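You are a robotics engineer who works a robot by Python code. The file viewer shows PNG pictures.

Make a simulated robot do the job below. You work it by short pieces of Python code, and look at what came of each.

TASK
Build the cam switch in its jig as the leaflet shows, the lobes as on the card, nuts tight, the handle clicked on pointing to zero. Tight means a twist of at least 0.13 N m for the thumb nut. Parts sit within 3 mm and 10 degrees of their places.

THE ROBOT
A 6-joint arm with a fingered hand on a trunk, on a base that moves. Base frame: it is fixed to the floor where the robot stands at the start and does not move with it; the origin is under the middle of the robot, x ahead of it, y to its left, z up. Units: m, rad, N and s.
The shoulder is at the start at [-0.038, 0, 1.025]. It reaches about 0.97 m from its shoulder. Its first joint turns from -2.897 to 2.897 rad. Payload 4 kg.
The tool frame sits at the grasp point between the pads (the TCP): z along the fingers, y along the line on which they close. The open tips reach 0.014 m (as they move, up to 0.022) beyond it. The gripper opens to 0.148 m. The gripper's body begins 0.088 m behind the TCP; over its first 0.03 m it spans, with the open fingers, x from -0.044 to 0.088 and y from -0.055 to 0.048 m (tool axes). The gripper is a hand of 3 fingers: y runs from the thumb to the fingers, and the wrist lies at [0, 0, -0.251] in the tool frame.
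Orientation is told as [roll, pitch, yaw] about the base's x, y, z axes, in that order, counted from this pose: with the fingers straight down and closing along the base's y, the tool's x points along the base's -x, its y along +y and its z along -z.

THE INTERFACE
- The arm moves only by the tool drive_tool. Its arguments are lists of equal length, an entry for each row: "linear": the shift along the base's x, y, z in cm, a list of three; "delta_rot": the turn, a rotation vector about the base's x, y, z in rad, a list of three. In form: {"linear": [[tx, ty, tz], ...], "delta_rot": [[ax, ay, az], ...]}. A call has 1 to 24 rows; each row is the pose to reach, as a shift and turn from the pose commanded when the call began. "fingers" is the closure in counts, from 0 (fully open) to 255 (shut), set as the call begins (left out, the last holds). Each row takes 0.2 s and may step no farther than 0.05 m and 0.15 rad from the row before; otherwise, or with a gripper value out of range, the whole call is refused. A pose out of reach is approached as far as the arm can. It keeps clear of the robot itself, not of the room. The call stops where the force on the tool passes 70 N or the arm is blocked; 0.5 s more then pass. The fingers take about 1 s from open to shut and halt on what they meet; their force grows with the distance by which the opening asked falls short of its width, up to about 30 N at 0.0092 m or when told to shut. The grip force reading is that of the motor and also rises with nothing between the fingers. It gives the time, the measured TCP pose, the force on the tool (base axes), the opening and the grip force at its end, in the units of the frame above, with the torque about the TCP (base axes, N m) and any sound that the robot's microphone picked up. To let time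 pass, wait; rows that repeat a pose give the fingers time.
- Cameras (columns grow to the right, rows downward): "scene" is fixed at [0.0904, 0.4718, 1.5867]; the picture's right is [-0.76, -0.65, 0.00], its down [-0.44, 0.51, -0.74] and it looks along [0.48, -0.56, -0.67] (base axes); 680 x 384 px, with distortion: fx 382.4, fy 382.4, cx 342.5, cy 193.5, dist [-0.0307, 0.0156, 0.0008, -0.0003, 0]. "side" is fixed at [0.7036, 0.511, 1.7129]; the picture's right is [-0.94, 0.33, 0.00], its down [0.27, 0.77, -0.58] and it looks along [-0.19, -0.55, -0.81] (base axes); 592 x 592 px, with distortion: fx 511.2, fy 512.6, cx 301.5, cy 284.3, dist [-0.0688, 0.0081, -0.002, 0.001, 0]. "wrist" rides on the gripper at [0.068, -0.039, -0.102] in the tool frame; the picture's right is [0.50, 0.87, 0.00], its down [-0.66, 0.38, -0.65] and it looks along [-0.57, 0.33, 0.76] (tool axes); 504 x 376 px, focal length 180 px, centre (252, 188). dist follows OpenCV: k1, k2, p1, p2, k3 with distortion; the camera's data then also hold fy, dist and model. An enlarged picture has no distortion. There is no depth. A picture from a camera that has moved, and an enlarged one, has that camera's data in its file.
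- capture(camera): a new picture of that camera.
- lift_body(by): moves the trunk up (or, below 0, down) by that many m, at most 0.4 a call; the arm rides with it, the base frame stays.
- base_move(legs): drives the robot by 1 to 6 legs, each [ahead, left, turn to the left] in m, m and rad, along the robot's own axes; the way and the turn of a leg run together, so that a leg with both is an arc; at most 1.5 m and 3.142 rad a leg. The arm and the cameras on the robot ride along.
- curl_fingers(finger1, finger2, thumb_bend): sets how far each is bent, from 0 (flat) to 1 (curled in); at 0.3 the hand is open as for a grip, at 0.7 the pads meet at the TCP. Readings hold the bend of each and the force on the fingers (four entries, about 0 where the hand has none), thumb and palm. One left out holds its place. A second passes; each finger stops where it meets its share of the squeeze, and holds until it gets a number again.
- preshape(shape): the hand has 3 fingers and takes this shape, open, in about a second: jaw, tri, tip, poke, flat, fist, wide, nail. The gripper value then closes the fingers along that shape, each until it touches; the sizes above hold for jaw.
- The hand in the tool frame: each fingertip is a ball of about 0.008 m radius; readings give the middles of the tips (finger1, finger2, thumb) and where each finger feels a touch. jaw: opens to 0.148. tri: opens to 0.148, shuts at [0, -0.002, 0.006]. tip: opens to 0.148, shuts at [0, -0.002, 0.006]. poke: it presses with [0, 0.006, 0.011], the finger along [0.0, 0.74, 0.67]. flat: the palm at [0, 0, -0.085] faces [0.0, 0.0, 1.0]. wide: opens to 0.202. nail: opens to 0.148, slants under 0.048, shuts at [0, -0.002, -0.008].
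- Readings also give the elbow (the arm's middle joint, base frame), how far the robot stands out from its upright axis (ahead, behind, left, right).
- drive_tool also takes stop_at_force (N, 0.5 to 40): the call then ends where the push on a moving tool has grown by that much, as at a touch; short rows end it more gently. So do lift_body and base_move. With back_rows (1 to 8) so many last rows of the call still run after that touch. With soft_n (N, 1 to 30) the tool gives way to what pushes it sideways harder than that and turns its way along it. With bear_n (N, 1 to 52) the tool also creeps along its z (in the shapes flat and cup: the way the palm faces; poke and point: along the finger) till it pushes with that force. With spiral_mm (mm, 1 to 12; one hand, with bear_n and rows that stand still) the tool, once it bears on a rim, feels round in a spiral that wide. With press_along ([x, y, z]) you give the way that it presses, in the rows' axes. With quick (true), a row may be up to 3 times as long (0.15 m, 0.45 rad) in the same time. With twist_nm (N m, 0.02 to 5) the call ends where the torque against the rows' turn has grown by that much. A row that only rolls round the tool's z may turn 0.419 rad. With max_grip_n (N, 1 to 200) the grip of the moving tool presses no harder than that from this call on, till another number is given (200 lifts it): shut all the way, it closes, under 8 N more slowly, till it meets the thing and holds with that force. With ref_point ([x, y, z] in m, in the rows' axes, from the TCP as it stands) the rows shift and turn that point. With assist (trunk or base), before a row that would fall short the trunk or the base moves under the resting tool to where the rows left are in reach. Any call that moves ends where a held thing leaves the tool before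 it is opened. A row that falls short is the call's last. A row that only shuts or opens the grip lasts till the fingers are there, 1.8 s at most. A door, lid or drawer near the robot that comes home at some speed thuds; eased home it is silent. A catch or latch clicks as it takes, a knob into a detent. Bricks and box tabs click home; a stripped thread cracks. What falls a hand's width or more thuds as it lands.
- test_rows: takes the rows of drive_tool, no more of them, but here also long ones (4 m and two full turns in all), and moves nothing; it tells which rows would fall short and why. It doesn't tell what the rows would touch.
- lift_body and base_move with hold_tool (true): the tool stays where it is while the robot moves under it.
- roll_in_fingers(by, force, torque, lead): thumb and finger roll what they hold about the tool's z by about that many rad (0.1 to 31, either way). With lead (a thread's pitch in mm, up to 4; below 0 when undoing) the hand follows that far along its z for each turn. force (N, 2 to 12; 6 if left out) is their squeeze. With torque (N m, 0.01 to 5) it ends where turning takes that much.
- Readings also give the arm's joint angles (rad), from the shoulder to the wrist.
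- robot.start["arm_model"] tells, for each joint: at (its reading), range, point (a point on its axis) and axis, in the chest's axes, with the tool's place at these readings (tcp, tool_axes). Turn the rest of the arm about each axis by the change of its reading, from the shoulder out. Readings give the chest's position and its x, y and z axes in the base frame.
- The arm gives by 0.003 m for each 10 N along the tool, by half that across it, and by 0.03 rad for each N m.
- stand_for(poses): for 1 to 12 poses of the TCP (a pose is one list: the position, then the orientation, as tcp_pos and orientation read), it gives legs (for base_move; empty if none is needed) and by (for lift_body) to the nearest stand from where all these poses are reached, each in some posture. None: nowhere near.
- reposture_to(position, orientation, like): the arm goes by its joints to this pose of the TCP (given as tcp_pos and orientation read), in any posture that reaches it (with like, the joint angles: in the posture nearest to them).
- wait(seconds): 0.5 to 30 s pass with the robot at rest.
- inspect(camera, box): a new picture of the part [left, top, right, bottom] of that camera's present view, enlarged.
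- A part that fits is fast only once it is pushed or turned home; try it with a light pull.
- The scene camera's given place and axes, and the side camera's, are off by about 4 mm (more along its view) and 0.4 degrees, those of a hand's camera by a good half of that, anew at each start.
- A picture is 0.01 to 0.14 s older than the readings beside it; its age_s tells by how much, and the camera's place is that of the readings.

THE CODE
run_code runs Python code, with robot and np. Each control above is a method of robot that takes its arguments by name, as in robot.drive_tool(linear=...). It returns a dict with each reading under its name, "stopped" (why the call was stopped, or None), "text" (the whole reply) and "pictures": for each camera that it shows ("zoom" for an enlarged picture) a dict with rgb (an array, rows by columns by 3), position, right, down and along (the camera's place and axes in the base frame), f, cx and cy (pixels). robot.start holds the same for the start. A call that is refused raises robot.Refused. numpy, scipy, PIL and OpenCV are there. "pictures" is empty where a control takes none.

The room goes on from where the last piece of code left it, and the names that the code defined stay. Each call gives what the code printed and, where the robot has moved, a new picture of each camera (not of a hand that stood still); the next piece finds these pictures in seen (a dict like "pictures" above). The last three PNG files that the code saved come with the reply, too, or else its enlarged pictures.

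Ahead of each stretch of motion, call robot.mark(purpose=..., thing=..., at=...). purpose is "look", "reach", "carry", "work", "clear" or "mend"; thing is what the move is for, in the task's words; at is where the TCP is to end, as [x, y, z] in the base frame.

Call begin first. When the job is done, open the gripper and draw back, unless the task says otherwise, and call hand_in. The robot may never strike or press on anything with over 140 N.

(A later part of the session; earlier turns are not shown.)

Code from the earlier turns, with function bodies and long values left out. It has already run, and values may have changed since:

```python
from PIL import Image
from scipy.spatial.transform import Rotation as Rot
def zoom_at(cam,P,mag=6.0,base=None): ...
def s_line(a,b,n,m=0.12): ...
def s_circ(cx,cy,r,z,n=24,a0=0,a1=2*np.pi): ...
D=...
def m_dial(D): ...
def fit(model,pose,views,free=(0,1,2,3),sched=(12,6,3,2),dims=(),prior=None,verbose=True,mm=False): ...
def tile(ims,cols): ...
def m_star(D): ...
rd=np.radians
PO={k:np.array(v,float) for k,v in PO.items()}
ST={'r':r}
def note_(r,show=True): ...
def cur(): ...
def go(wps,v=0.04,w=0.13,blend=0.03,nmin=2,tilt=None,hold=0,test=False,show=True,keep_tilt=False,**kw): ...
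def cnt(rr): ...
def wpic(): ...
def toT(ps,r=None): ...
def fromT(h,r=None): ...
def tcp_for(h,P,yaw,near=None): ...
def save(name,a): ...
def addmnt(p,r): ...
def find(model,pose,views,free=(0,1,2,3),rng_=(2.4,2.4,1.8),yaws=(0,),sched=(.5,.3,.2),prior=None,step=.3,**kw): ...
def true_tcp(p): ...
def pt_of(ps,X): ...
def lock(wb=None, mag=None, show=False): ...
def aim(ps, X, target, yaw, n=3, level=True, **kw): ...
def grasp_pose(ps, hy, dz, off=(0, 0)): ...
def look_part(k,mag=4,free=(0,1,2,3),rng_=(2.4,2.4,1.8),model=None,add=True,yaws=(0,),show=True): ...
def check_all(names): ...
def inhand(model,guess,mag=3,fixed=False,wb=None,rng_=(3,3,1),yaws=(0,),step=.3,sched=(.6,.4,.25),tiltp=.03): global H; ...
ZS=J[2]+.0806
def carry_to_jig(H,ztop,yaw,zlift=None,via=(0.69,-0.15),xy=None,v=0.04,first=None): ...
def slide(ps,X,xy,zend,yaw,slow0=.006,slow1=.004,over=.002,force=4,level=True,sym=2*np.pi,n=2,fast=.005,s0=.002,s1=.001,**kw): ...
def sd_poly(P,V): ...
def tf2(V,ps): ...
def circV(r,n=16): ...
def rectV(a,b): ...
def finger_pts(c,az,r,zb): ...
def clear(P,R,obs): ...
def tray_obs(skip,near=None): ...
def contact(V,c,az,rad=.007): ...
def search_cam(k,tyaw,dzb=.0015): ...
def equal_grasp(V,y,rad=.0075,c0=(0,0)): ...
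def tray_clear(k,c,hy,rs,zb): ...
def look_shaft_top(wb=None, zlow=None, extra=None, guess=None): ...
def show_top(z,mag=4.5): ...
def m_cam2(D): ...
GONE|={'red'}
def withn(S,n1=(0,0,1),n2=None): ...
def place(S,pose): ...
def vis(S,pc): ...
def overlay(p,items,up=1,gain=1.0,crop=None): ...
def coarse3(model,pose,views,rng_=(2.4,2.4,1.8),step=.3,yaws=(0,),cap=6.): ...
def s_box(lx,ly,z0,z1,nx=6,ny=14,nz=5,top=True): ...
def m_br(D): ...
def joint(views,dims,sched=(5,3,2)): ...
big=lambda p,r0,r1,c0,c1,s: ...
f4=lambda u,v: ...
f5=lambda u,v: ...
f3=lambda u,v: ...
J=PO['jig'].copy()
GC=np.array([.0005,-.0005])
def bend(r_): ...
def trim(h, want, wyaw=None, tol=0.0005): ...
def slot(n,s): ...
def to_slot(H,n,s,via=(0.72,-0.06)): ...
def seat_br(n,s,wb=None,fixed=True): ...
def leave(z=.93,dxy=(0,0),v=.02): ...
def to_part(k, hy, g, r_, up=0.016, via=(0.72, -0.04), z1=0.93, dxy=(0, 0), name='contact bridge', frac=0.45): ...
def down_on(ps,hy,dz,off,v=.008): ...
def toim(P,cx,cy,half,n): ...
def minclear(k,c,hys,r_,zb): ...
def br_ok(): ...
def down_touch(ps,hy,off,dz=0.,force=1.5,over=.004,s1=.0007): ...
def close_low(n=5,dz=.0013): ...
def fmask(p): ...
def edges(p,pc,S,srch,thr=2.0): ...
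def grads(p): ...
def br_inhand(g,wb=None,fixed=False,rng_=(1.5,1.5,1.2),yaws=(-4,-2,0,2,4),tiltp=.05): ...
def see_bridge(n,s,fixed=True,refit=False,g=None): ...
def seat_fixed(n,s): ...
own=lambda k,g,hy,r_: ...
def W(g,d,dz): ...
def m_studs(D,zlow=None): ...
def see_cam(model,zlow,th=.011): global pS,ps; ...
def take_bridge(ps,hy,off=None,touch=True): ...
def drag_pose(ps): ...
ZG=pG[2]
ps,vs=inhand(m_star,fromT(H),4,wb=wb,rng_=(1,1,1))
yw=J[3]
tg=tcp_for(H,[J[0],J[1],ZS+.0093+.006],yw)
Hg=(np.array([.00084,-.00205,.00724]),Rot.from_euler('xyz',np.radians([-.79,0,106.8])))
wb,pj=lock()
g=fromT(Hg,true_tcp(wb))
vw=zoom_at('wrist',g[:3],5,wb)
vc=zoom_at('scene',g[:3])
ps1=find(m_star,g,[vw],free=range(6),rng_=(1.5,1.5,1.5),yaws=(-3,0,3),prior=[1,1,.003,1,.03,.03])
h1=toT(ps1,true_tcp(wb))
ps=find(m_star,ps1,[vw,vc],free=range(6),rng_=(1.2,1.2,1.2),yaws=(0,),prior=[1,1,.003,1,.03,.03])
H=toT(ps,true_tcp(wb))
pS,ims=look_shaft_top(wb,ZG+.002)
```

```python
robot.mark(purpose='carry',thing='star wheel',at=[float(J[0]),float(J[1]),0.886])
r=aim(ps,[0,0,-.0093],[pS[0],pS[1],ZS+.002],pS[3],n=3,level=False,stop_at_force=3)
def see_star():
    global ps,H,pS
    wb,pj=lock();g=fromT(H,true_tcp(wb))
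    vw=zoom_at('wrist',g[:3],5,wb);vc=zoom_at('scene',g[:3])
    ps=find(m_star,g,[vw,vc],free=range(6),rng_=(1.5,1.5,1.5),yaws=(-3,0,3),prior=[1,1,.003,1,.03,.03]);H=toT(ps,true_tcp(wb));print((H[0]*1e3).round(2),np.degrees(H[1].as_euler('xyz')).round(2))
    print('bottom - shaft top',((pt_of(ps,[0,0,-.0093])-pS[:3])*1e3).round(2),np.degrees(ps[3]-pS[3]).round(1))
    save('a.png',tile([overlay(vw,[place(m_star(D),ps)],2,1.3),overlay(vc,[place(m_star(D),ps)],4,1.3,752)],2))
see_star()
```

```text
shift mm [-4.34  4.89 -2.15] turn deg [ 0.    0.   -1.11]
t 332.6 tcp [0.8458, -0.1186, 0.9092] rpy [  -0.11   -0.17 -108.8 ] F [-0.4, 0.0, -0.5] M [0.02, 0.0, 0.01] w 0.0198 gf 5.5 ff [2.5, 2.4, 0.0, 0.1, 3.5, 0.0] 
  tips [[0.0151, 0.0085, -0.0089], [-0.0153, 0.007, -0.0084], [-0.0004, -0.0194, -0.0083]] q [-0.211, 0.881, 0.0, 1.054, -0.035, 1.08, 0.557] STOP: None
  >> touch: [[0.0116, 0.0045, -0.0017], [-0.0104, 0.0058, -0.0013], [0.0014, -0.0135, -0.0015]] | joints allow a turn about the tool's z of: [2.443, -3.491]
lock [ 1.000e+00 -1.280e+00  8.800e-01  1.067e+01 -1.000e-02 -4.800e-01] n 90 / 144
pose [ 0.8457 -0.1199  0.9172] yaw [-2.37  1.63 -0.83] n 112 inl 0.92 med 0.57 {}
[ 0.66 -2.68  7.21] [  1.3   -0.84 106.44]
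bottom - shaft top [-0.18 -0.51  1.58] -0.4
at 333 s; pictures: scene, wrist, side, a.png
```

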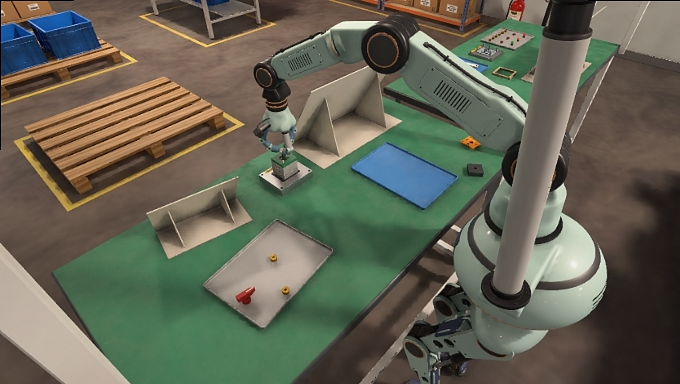

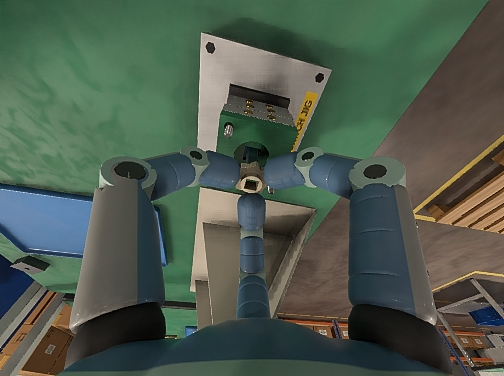

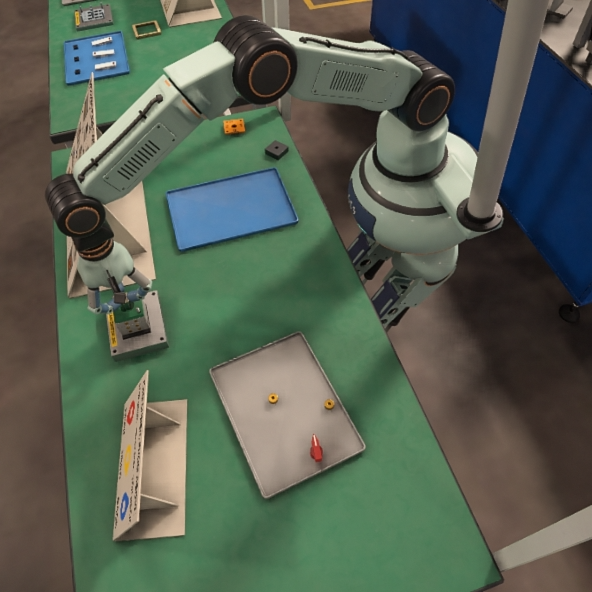

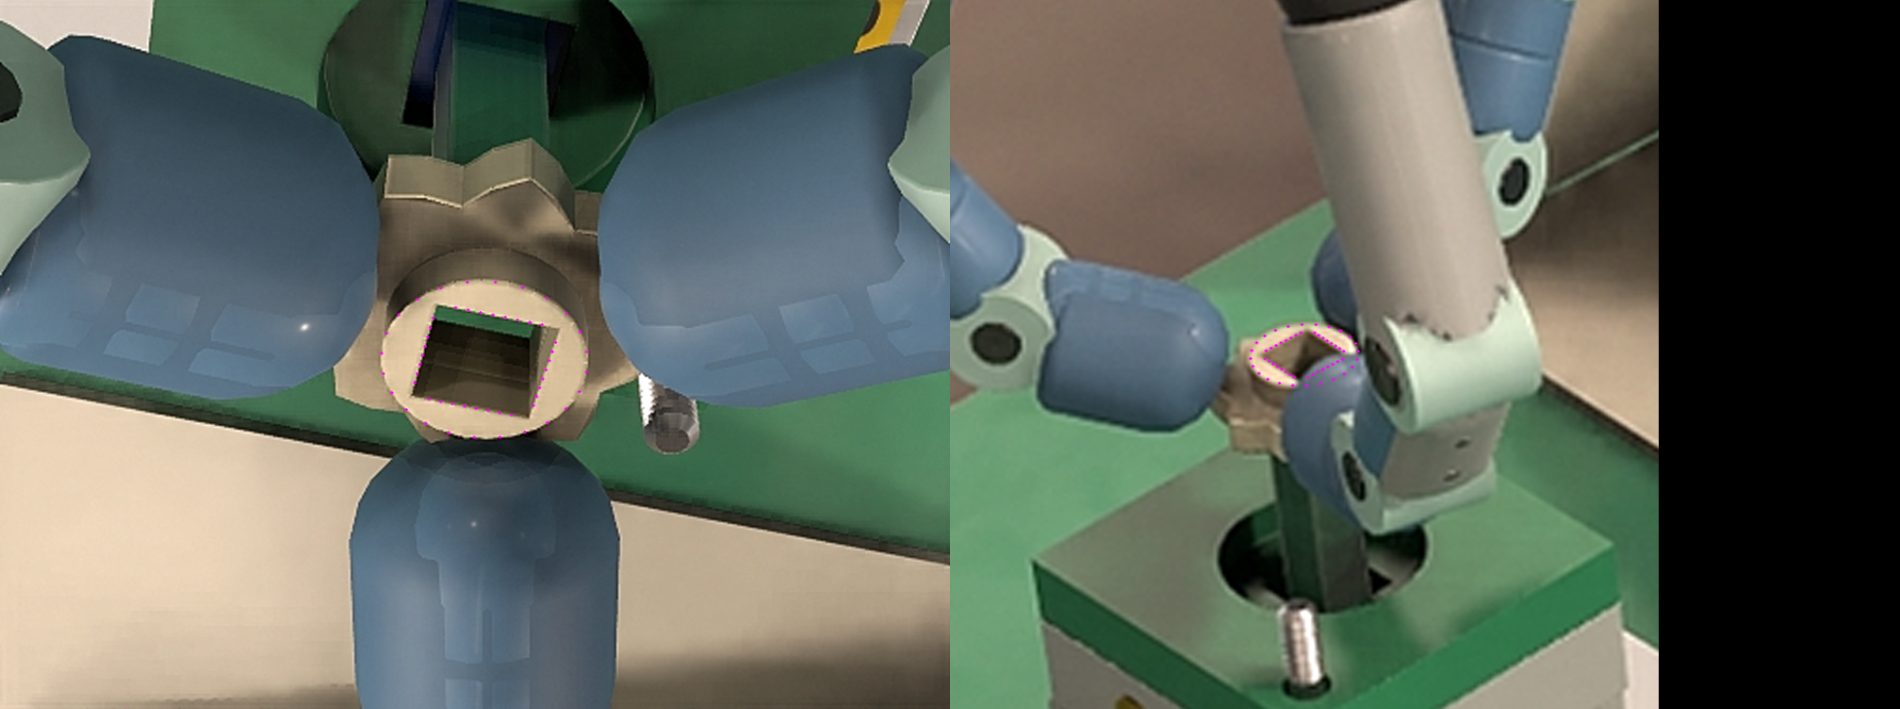

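```python
r=slide(ps,[0,0,-.0093],pS[:2]+np.array([0,-.0001]),ZG-.0015,pS[3],sym=np.pi/2,force=3,slow0=.010,level=False,n=1,over=.001)
see_star();print('star bottom - ZG',(pt_of(ps,[0,0,-.0093])[2]-ZG)*1e3)
```

```text
shift mm [0.18 0.41 0.  ] turn [0.   0.   0.37] down 24.6
t 335.9 tcp [0.8467, -0.119, 0.8842] rpy [  -0.11   -0.17 -108.8 ] F [-0.6, -0.2, 0.5] M [0.01, -0.04, -0.02] w 0.0198 gf 4.6 ff [4.3, 3.0, 0.0, 0.1, 3.3, 0.0] 
  tips [[0.015, 0.0083, -0.0085], [-0.0144, 0.0079, -0.008], [0.0006, -0.0178, -0.009]] q [-0.209, 0.918, 0.0, 1.059, -0.035, 1.038, 0.557] STOP: None
  >> touch: [[0.0109, 0.0056, -0.0003], [-0.0097, 0.0052, -0.0013], [0.0004, -0.0128, -0.001]] | joints allow a turn about the tool's z of: [2.443, -3.491]
lock [ 0.67 -0.18 -0.49  0.04 -0.02 -1.62] n 82 / 144
pose [ 0.8471 -0.1198  0.891 ] yaw [-1.35  0.83 -0.05] n 81 inl 0.73 med 0.69 {}
[ 0.99 -1.5   6.16] [  0.92  -0.13 107.49]
bottom - shaft top [  1.09  -0.59 -24.64] 0.7
star bottom - ZG -3.1584506155165615
at 336 s; pictures: scene, wrist, side, a.png
```

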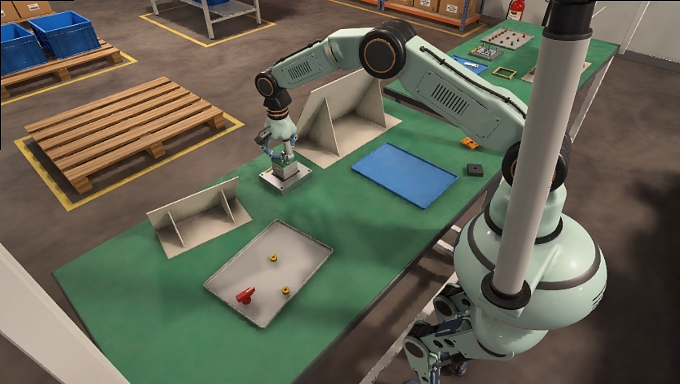

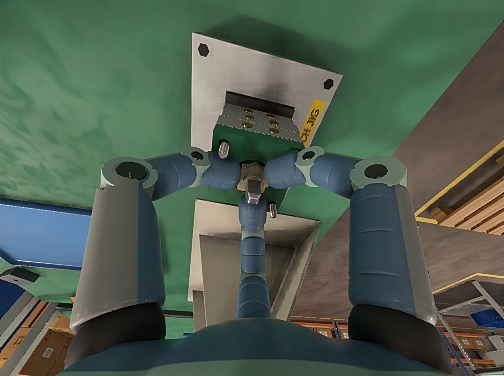

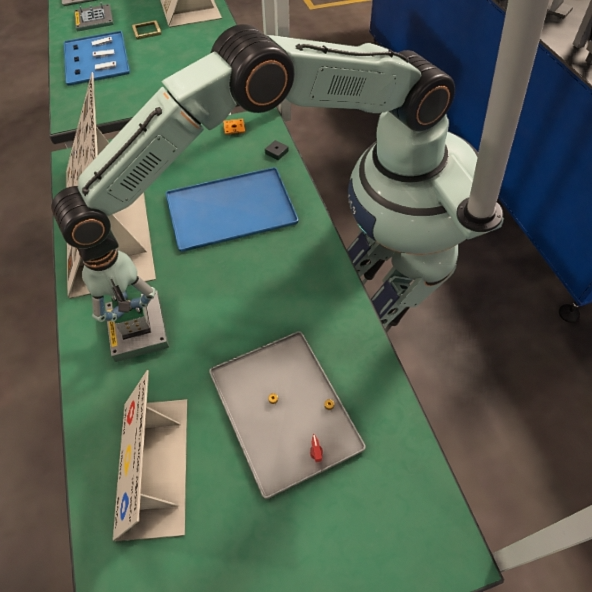

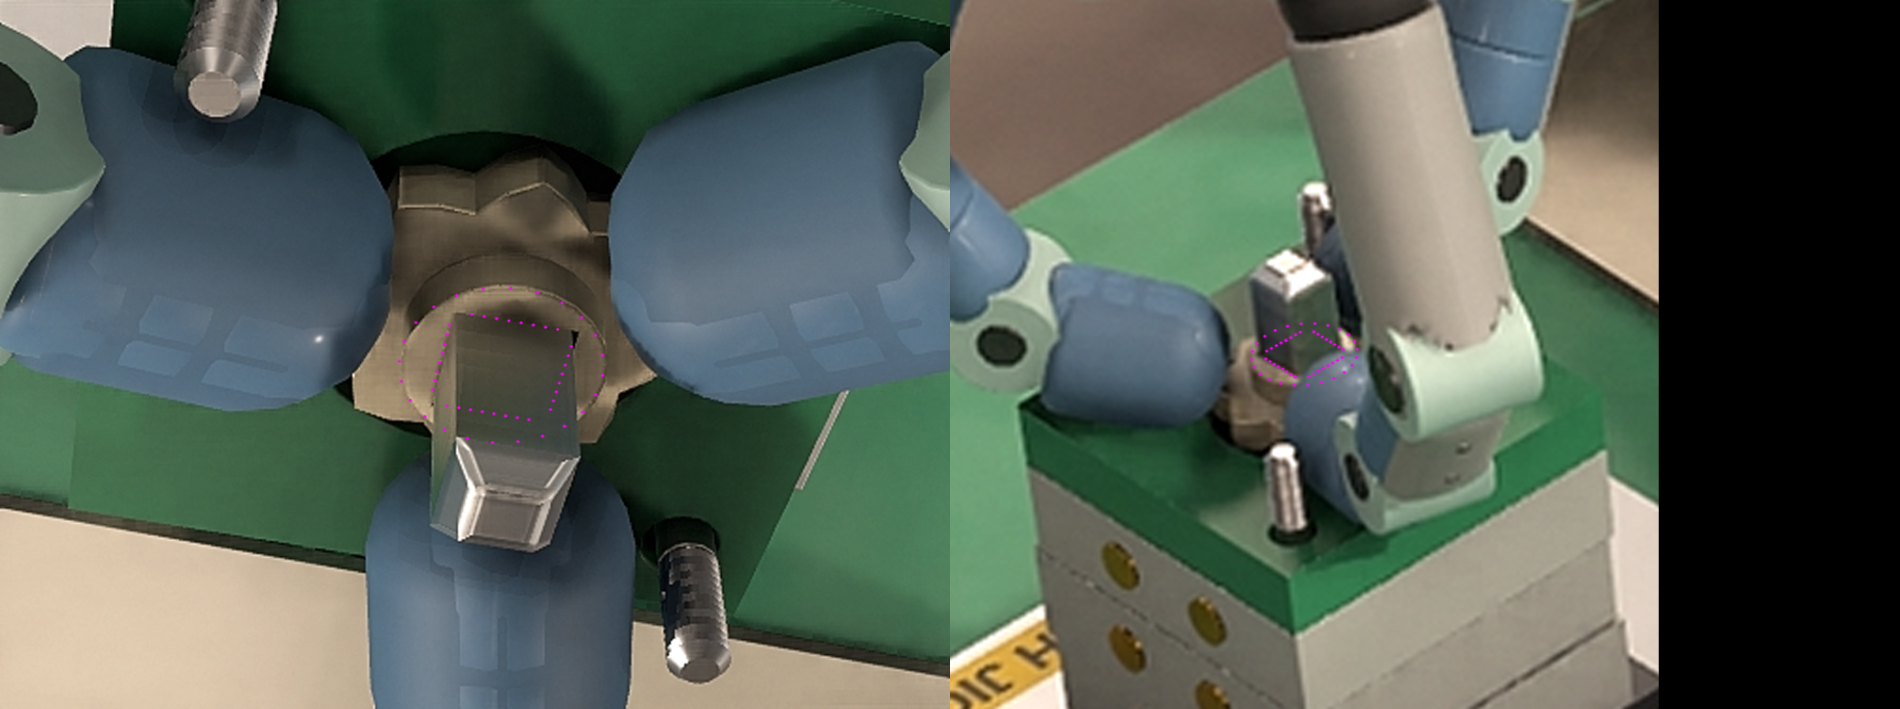

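```python
p,o=cur()
robot.mark(purpose='clear',thing='star wheel',at=[float(p[0]),float(p[1]),0.93])
r=note_(robot.drive_tool(linear=[[0,0,0],[0,0,.1],[0,0,.3],[0,0,.9],[0,0,1.9],[0,0,3.2],[0,0,4.2],[0,0,4.6]],delta_rot=[[0,0,0]]*8,fingers=cnt(.027)))
wb,pj=lock()
g=np.r_[pS[0],pS[1],ZG+.0038,pS[3]]
vs=[zoom_at('wrist',g[:3],5,wb),zoom_at('side',g[:3]),zoom_at('scene',g[:3])]
m_hub=lambda D:s_circ(0,0,D['str'],0,36)
pst=find(m_hub,g,vs,free=(0,1,2),rng_=(1.5,1.5,3.9))
print('hub top - ZG',(pst[2]-ZG)*1e3,(pst[:2]-J[:2])*1e3)
save('a.png',tile([overlay(vs[0],[place(m_hub(D),pst)],1.5,1.6)]+[overlay(p,[place(m_hub(D),pst)],2.5,1.4,564) for p in vs[1:]],3))
```

```text
t 338.7 tcp [0.8468, -0.1185, 0.9307] rpy [  -0.11   -0.17 -108.8 ] F [0.2, 0.1, -0.9] M [-0.01, -0.02, -0.02] w 0.0376 gf 0.0 ff [0.0, 0.0, 0.1, 0.1, 0.0, 0.1] 
  tips [[0.0227, 0.0127, -0.0077], [-0.0232, 0.0132, -0.0089], [-0.0001, -0.0267, -0.0084]] q [-0.211, 0.853, 0.0, 1.045, -0.033, 1.115, 0.557] STOP: None
  >> joints allow a turn about the tool's z of: [2.443, -3.491]
lock [ 0.45 -0.86  0.43 -0.08 -0.03 -0.32] n 93 / 144
pose [ 0.8463 -0.1194  0.8845] yaw [-2.] n 84 inl 0.81 med 0.83 {}
hub top - ZG -0.3029843450662595 [-0.00038074 -0.24464859]
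at 339 s; pictures: scene, wrist, side, a.png
```

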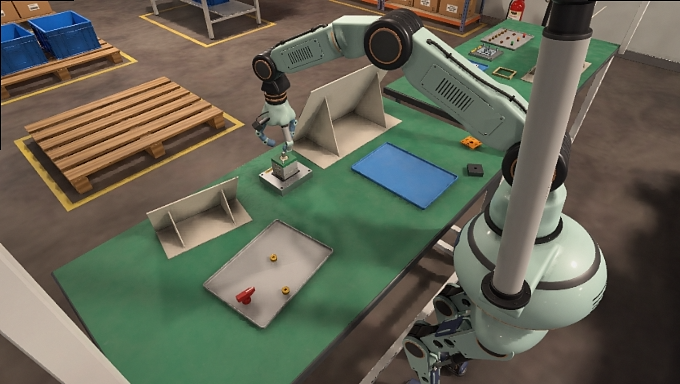

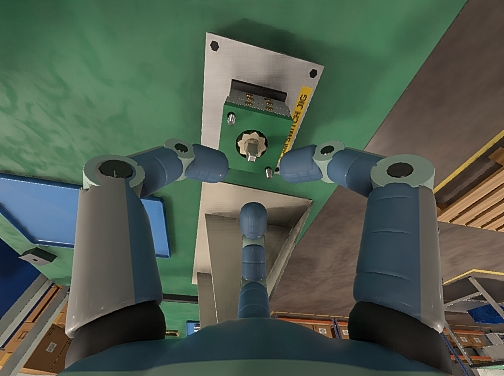

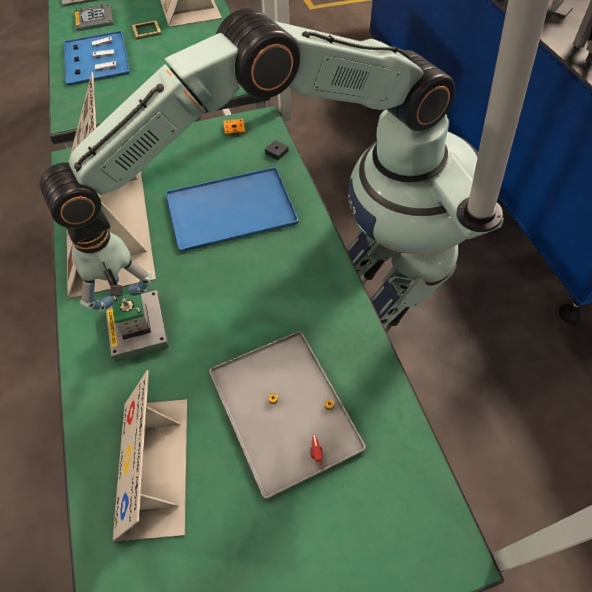

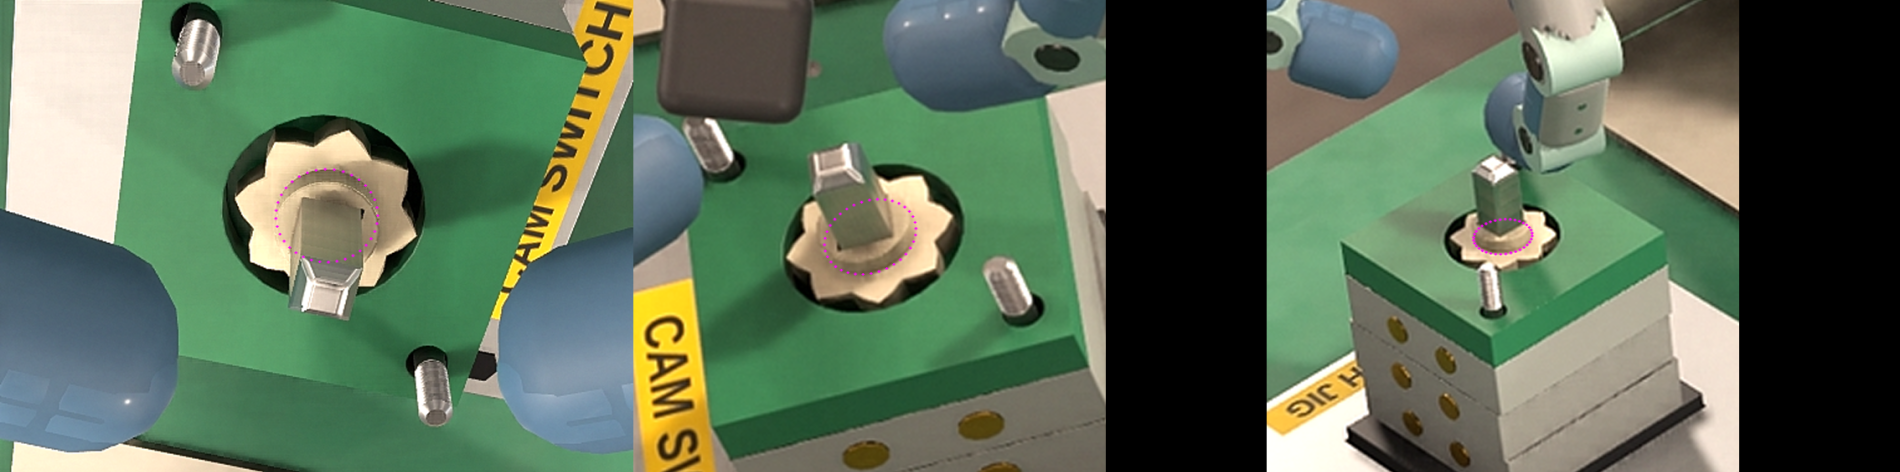

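```python
D['s1']=.0125;D['s2']=.0098
def m_so(D):
    P=[[D['s1' if i%2==0 else 's2']*np.cos(i*np.pi/8),D['s1' if i%2==0 else 's2']*np.sin(i*np.pi/8),0] for i in range(16)]
    return np.vstack([s_line(P[i],P[(i+1)%16],4,.2) for i in range(16)])
best=None
for y0 in (0,22.5):
    g=np.r_[pst[:2],ZG-.0004,pS[3]+rd(y0)]
    q,d=fit(m_so,g,vs,free=(0,1,2,3),sched=(1,.6,.4,.3),mm=True,dims=('s1','s2'))
    print(y0,(q[2]-ZG)*1e3)
    if y0==0: q0,d0=q,d
save('a.png',tile([overlay(vs[0],[place(m_so(d0),q0)],1.5,1.6)]+[overlay(p,[place(m_so(d0),q0)],2.5,1.4,564) for p in vs[1:]],3))
check_all(['dial','nut1','nut2'])
v1=zoom_at('side',PO['dial'][:3]);v2=zoom_at('scene',PO['dial'][:3])
save('b.png',tile([overlay(v1,[place(m_dial(D),PO['dial'])],1.5,1.2),overlay(v2,[place(m_dial(D),PO['dial'])],1.5,1.2)],2))
```

```text
pose [ 0.8463 -0.1194  0.8846] yaw [-1.61] n 183 inl 0.87 med 0.61 {'s1': np.float64(0.01324), 's2': np.float64(0.01091)}
0 -0.20100037611192612
pose [ 0.8467 -0.12    0.8831] yaw [22.68] n 103 inl 0.64 med 1.55 {'s1': np.float64(0.01196), 's2': np.float64(0.01082)}
22.5 -1.7147314454116769
dial [-0.   0.3] 0.1 match 0.96 | nut1 [ 0.1 -0. ] 0.0 match 0.77 | nut2 [ 0.2 -0.1] 0.0 match 0.83 |
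at 339 s; pictures: a.png, b.png
```

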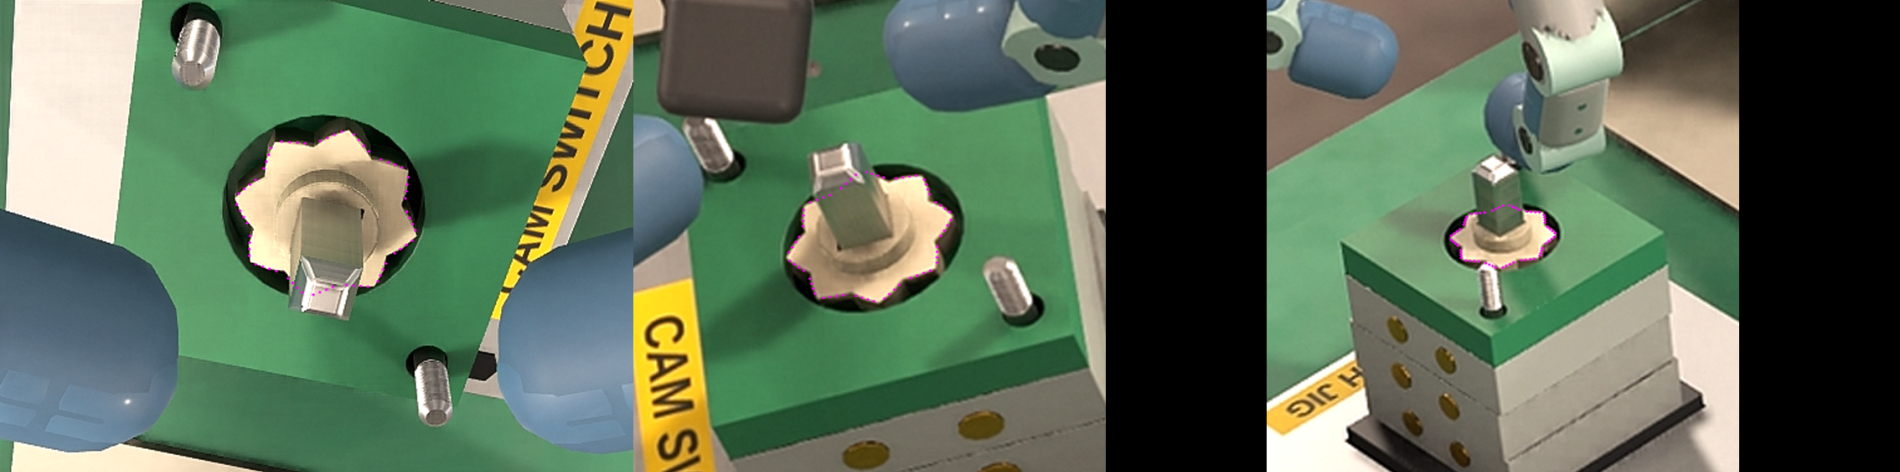

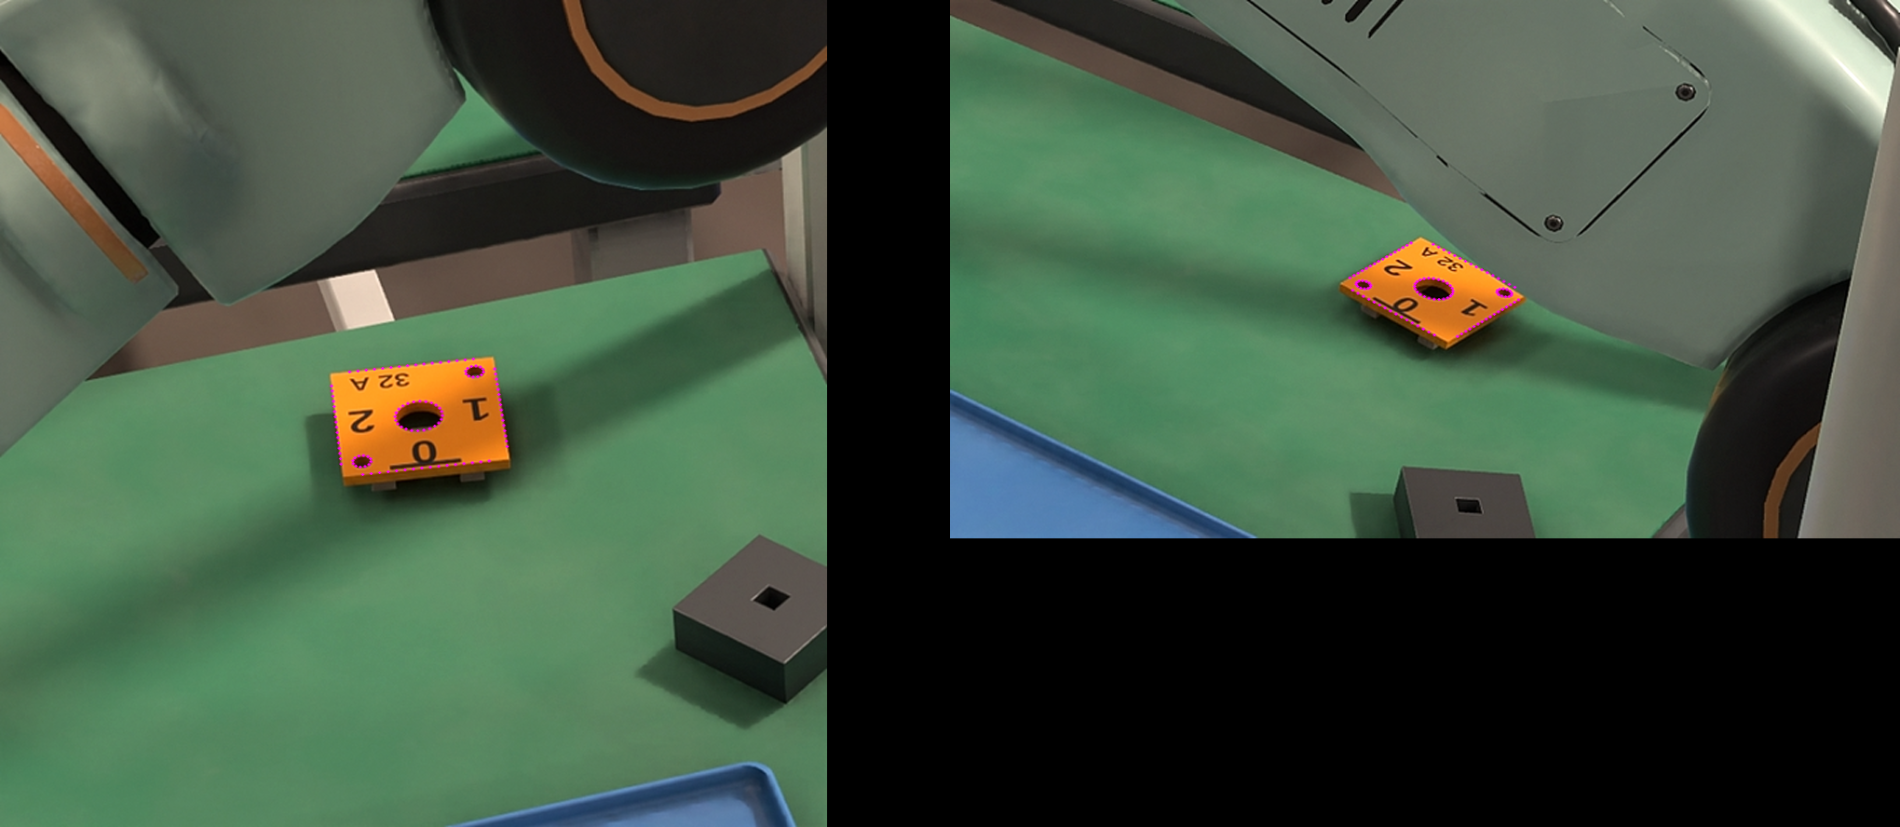

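```python
import os,glob
print([(f,os.path.getsize(f)) for f in glob.glob('*.*')])
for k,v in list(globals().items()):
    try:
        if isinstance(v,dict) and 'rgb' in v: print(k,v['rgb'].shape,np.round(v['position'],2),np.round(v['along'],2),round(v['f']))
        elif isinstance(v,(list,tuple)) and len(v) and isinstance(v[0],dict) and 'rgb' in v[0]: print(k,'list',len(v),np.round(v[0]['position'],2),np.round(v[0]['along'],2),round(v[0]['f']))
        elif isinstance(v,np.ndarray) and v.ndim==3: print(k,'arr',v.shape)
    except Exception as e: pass
```

```text
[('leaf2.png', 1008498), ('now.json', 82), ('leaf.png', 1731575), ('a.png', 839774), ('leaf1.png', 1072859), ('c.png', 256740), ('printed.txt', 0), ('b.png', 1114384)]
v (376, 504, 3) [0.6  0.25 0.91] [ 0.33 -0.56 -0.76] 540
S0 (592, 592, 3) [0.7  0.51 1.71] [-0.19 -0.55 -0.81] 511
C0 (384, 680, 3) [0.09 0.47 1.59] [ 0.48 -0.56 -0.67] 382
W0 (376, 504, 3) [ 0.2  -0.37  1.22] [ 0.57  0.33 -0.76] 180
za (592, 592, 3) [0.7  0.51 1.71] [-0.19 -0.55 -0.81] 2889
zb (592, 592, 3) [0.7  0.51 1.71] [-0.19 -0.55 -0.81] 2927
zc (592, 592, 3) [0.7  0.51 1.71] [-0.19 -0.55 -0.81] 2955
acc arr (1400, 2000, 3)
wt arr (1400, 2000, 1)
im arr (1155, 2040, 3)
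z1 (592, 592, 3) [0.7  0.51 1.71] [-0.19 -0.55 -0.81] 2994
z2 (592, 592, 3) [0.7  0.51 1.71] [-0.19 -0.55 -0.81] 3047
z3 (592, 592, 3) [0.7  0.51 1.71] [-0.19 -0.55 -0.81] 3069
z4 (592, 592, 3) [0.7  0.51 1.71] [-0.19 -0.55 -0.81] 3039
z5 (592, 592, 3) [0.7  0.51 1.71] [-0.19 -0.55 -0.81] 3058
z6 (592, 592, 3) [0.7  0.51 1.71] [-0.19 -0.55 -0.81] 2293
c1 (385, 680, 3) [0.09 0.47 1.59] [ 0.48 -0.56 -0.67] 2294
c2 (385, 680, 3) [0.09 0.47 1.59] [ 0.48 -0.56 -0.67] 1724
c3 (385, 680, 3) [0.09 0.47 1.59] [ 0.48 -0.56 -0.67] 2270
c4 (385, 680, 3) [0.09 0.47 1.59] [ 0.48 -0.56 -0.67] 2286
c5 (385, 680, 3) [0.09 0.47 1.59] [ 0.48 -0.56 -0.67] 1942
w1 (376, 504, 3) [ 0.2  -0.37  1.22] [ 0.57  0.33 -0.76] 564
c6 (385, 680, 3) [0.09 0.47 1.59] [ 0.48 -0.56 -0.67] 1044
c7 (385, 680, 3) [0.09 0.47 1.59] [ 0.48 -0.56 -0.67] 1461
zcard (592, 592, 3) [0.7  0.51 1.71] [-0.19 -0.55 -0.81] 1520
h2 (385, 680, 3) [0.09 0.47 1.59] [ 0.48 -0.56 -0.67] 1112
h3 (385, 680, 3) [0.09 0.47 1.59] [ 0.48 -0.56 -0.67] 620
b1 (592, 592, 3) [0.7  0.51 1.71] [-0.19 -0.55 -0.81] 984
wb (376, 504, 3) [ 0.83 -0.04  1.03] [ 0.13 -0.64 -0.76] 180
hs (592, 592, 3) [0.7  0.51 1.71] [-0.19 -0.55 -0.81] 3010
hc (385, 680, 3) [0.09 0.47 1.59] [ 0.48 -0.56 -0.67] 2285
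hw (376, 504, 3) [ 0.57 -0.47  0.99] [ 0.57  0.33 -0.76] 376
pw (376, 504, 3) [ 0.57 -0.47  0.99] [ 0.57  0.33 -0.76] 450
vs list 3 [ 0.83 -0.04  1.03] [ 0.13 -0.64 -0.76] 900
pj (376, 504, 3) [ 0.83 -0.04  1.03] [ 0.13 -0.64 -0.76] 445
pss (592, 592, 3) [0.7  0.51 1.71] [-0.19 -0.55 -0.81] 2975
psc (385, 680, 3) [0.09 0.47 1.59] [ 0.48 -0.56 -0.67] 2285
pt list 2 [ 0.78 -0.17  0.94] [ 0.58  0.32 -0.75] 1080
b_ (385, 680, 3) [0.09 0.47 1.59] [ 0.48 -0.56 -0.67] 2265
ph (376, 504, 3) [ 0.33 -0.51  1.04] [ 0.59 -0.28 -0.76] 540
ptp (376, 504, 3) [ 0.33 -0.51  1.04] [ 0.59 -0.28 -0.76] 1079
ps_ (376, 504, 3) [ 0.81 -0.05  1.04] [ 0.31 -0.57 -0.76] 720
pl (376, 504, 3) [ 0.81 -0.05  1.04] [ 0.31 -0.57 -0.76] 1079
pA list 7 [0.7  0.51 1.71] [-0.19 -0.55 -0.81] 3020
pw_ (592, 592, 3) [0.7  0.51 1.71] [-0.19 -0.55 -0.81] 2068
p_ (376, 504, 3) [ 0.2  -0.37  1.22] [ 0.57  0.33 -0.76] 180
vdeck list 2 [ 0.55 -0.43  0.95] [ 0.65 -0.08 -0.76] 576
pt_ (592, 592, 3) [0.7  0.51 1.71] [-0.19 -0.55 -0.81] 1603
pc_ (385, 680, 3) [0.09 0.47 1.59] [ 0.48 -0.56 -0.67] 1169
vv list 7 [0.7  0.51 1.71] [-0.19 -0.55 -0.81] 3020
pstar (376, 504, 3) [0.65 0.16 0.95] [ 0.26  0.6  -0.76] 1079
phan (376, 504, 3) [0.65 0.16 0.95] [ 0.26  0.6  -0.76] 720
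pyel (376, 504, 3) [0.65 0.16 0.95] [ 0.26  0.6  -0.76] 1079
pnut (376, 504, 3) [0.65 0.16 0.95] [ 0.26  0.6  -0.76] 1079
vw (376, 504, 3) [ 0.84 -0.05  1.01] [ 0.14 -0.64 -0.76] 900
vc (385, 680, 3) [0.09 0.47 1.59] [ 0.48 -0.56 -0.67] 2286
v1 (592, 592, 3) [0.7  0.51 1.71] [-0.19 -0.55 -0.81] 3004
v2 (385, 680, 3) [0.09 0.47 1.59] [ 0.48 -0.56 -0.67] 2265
at 339 s; pictures: none, as the robot has not moved
```

```python
a=np.array(Image.open('leaf.png').convert('RGB'));print(a.shape);save('a.png',a)
b=np.array(Image.open('leaf2.png').convert('RGB'));print(b.shape);save('b.png',b)
```

```text
(1100, 1400, 3)
(650, 2000, 3)
at 339 s; pictures: a.png, b.png
```

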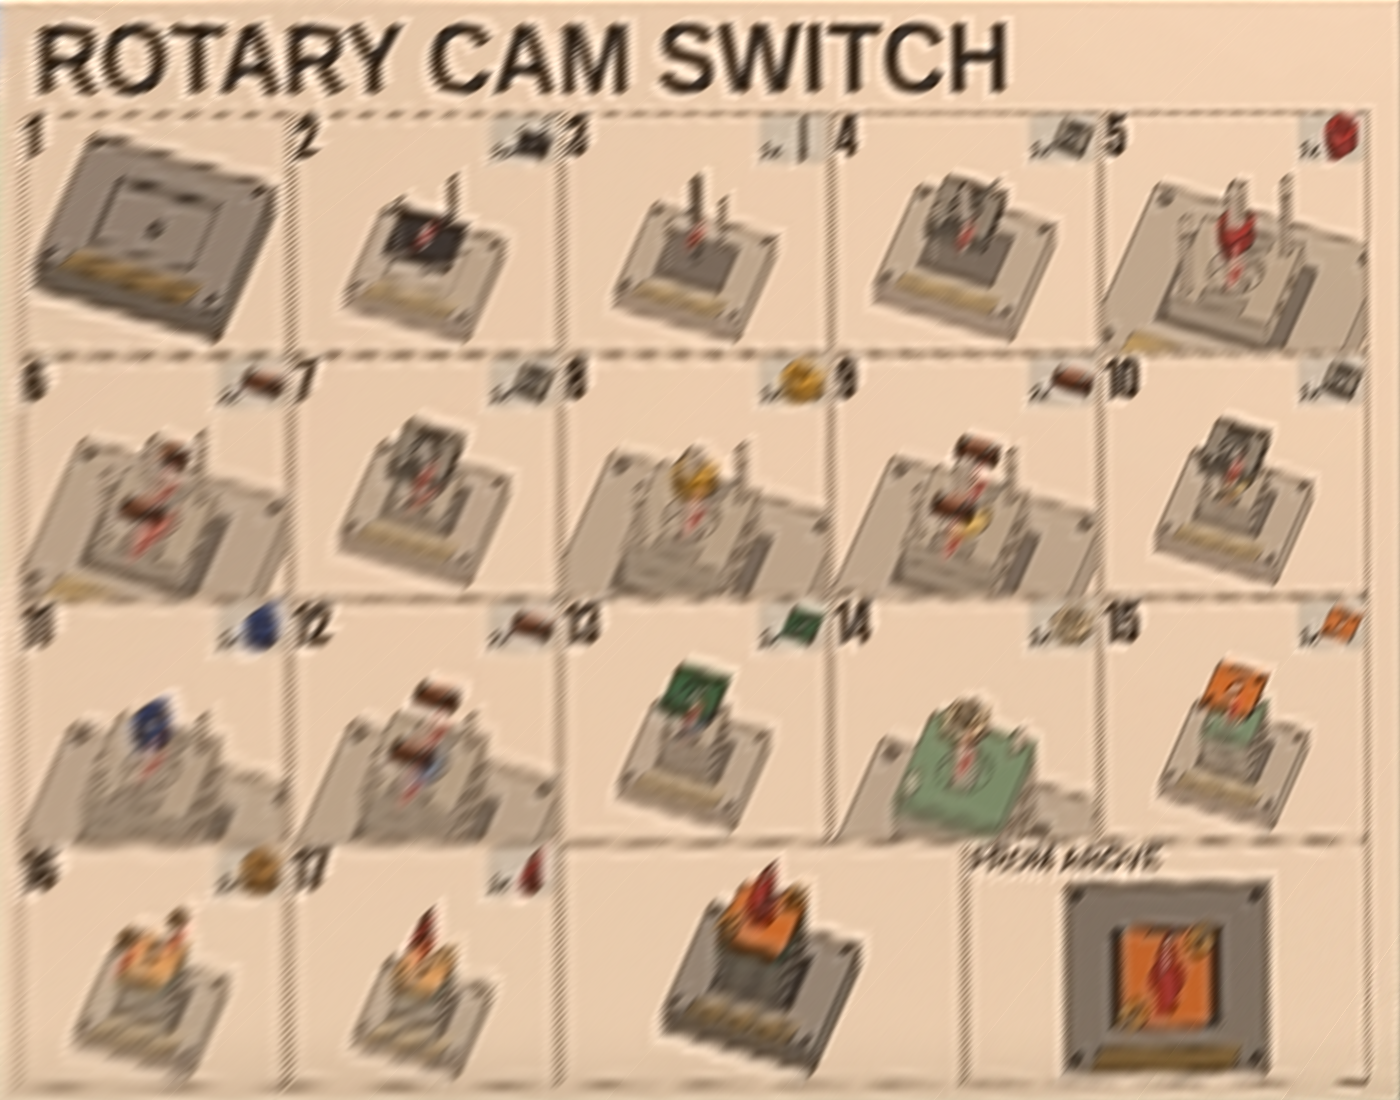

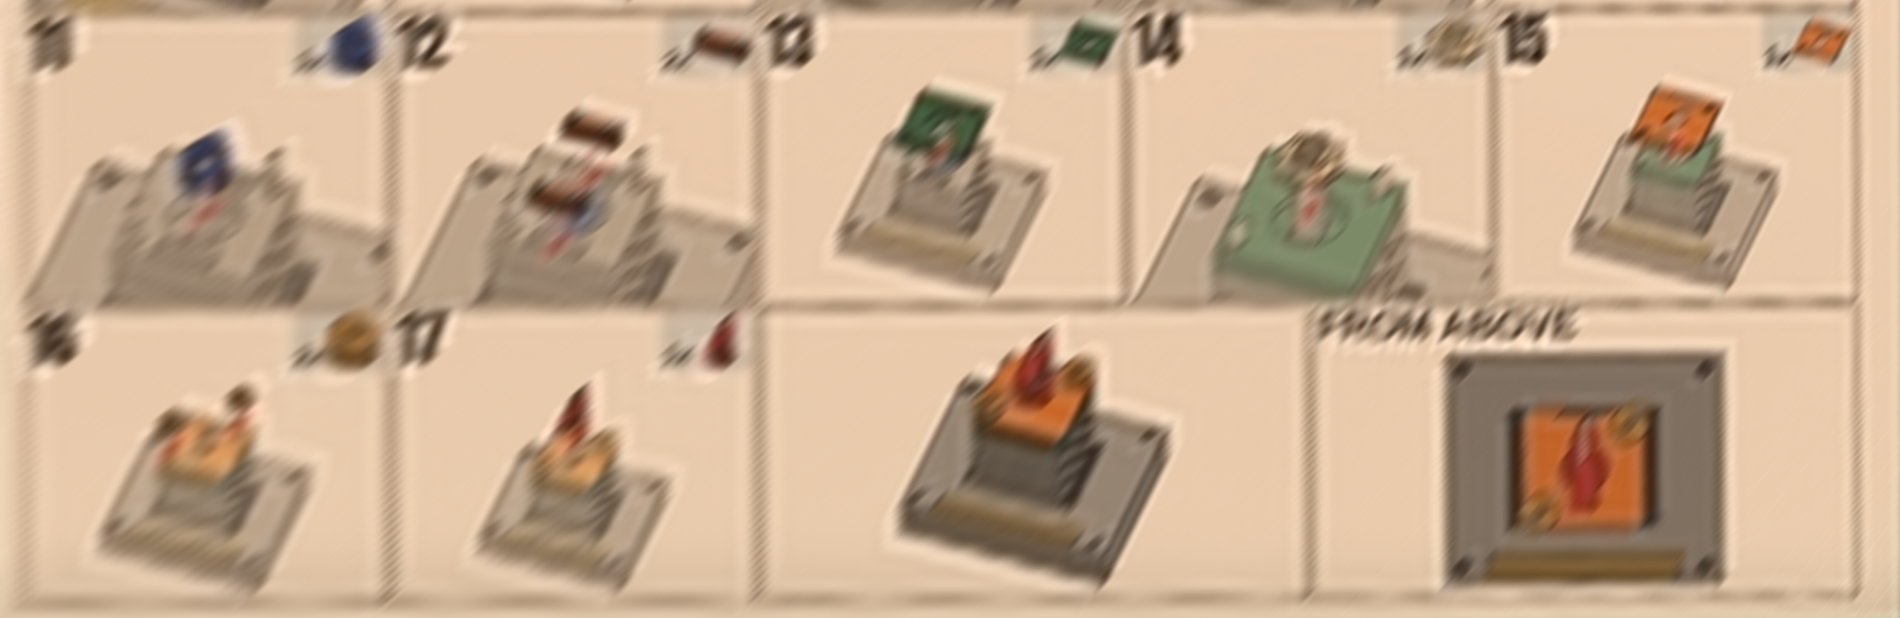

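```python
pd_=PO['dial'].copy();hy=pd_[3];print(np.degrees(hy))
off=np.array([0,.011])+GC
g=grasp_pose(pd_,hy,.002,off);print(g)
p,o=cur()
robot.mark(purpose='reach',thing='dial plate',at=[float(x) for x in g[:3]])
W=[[p[0]-.03,p[1],.94,o[2]],[0.66,-0.15,.945,o[2]+(hy-o[2])*.3],[g[0],g[1],g[2]+.07,hy],[g[0],g[1],g[2]+.03,hy]]
go(W,v=.045,w=.145,blend=[.02,.12,.03],test=True)
r=go(W,v=.045,w=.145,blend=[.02,.12,.03],fingers=0)
r=note_(robot.preshape(shape='tip'))
ps,v=look_part('dial',mag=3)
```

```text
-99.92872724377239
[ 0.47766582 -0.68015949  0.81623938 -1.74408531]
20 every row is in reach
fingertips at the last pose, as now bent (base frame): [[0.493, -0.658, 0.853], [0.485, -0.704, 0.854], [0.449, -0.674, 0.853]]
t 343.2 tcp [0.4753, -0.6777, 0.846] rpy [  0.     0.17 -99.52] F [-0.8, 0.3, -0.2] M [0.02, 0.01, -0.03] w 0.1478 gf 0.1 ff [0.0, 0.1, 0.0, 0.0, 0.1, 0.0] 
  tips [[0.0705, 0.0412, 0.0063], [-0.0716, 0.0405, 0.0056], [-0.0004, -0.0823, 0.0058]] q [1.0, 0.693, 0.0, 1.815, 0.211, 0.576, -1.002] STOP: None
  >> joints allow a turn about the tool's z of: [4.014, -1.92]
t 344.1 tcp [0.4753, -0.6778, 0.8455] rpy [  0.     0.17 -99.52] F [0.1, 0.3, -0.8] M [0.03, 0.03, -0.01] w 0.1478 gf 0.0 ff [0.1, 0.1, 0.1, 0.0, 0.0, 0.0] 
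  tips [[0.0705, 0.0412, 0.0063], [-0.0716, 0.0405, 0.0056], [-0.0004, -0.0823, 0.0058]] q [1.0, 0.693, 0.0, 1.815, 0.211, 0.572, -1.002] STOP: None
pose [ 0.4876 -0.682   0.8121] yaw [-99.88] n 115 inl 0.99 med 0.28 {}
dial seen - stored mm [-0.32  0.43 -0.15] tcp(pic) [ 0.4752 -0.6781  0.8458]
at 344 s; pictures: scene, wrist, side, a.png
```

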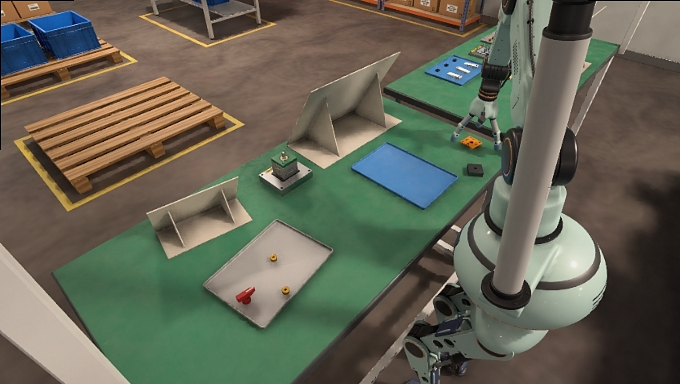

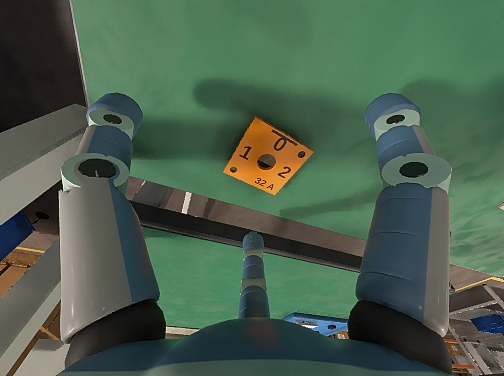

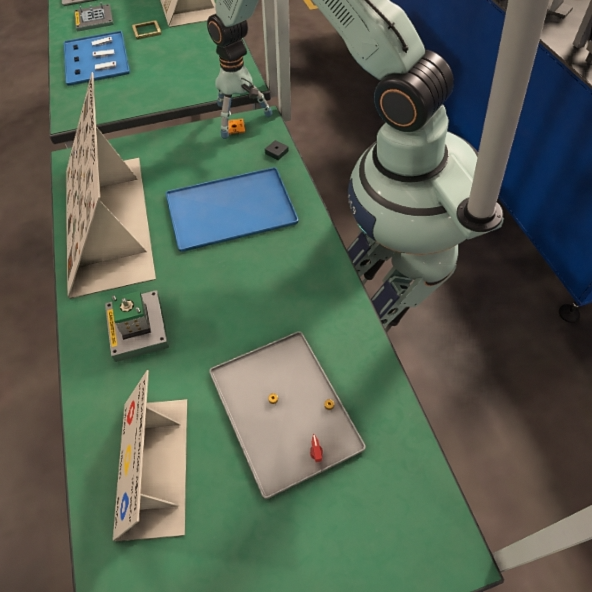

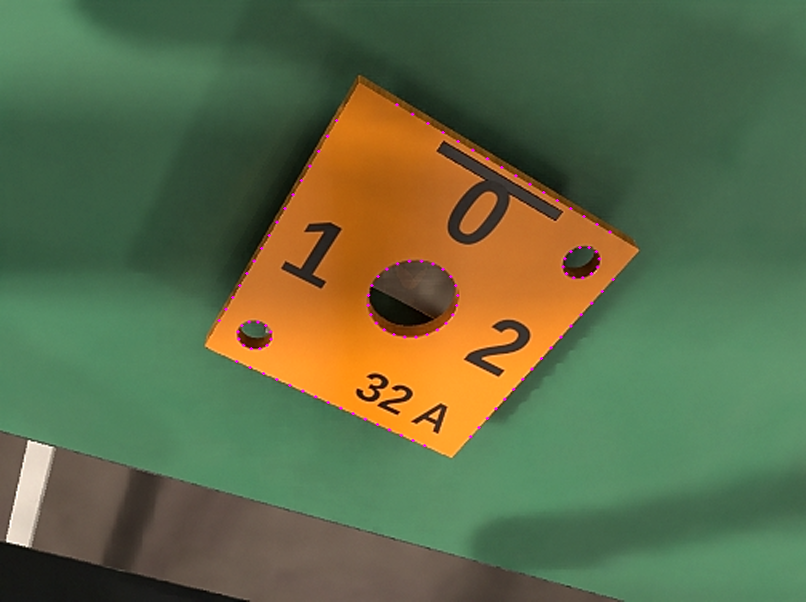

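```python
pdl=ps.copy();hy=pdl[3]
g=grasp_pose(pdl,hy,.0018,off);p,o=cur();print(g,p)
r=go([[g[0],g[1],p[2]-.010,hy],g],v=.0055,blend=.003,hold=1,fingers=cnt(.0465),stop_at_force=2)
wb=wpic();addmnt(wb,ST['r']);ps,vs=inhand(m_dial,pdl,2.4,wb=wb,rng_=(2.4,2.4,2.1))
save('a.png',overlay(vs[0],[place(m_dial(D),ps)],2,1.3))
```

```text
[ 0.47734405 -0.67973923  0.81629309 -1.74330482] [ 0.47521218 -0.67805119  0.84582865]
t 346.0 tcp [0.4788, -0.6803, 0.8163] rpy [-6.000e-02  6.000e-02 -1.001e+02] F [0.1, -0.7, 0.1] M [0.0, 0.0, -0.02] w 0.0783 gf 0.0 ff [0.0, 0.0, 0.0, 0.0, 0.1, 0.1] 
  tips [[0.0399, 0.0235, 0.0051], [-0.0397, 0.0225, 0.0058], [0.0001, -0.0481, 0.0055]] q [0.99, 0.761, 0.0, 1.792, 0.225, 0.529, -1.002] STOP: None
  >> joints allow a turn about the tool's z of: [4.014, -1.92]
pose [ 0.4882 -0.6829  0.8123] yaw [-99.91  -0.19  -0.22] n 118 inl 1.0 med 0.2 {}
in hand mm [ 0.08  9.55 -4.42] [ 0.19 -0.38  0.21]
at 346 s; pictures: scene, wrist, side, a.png
```

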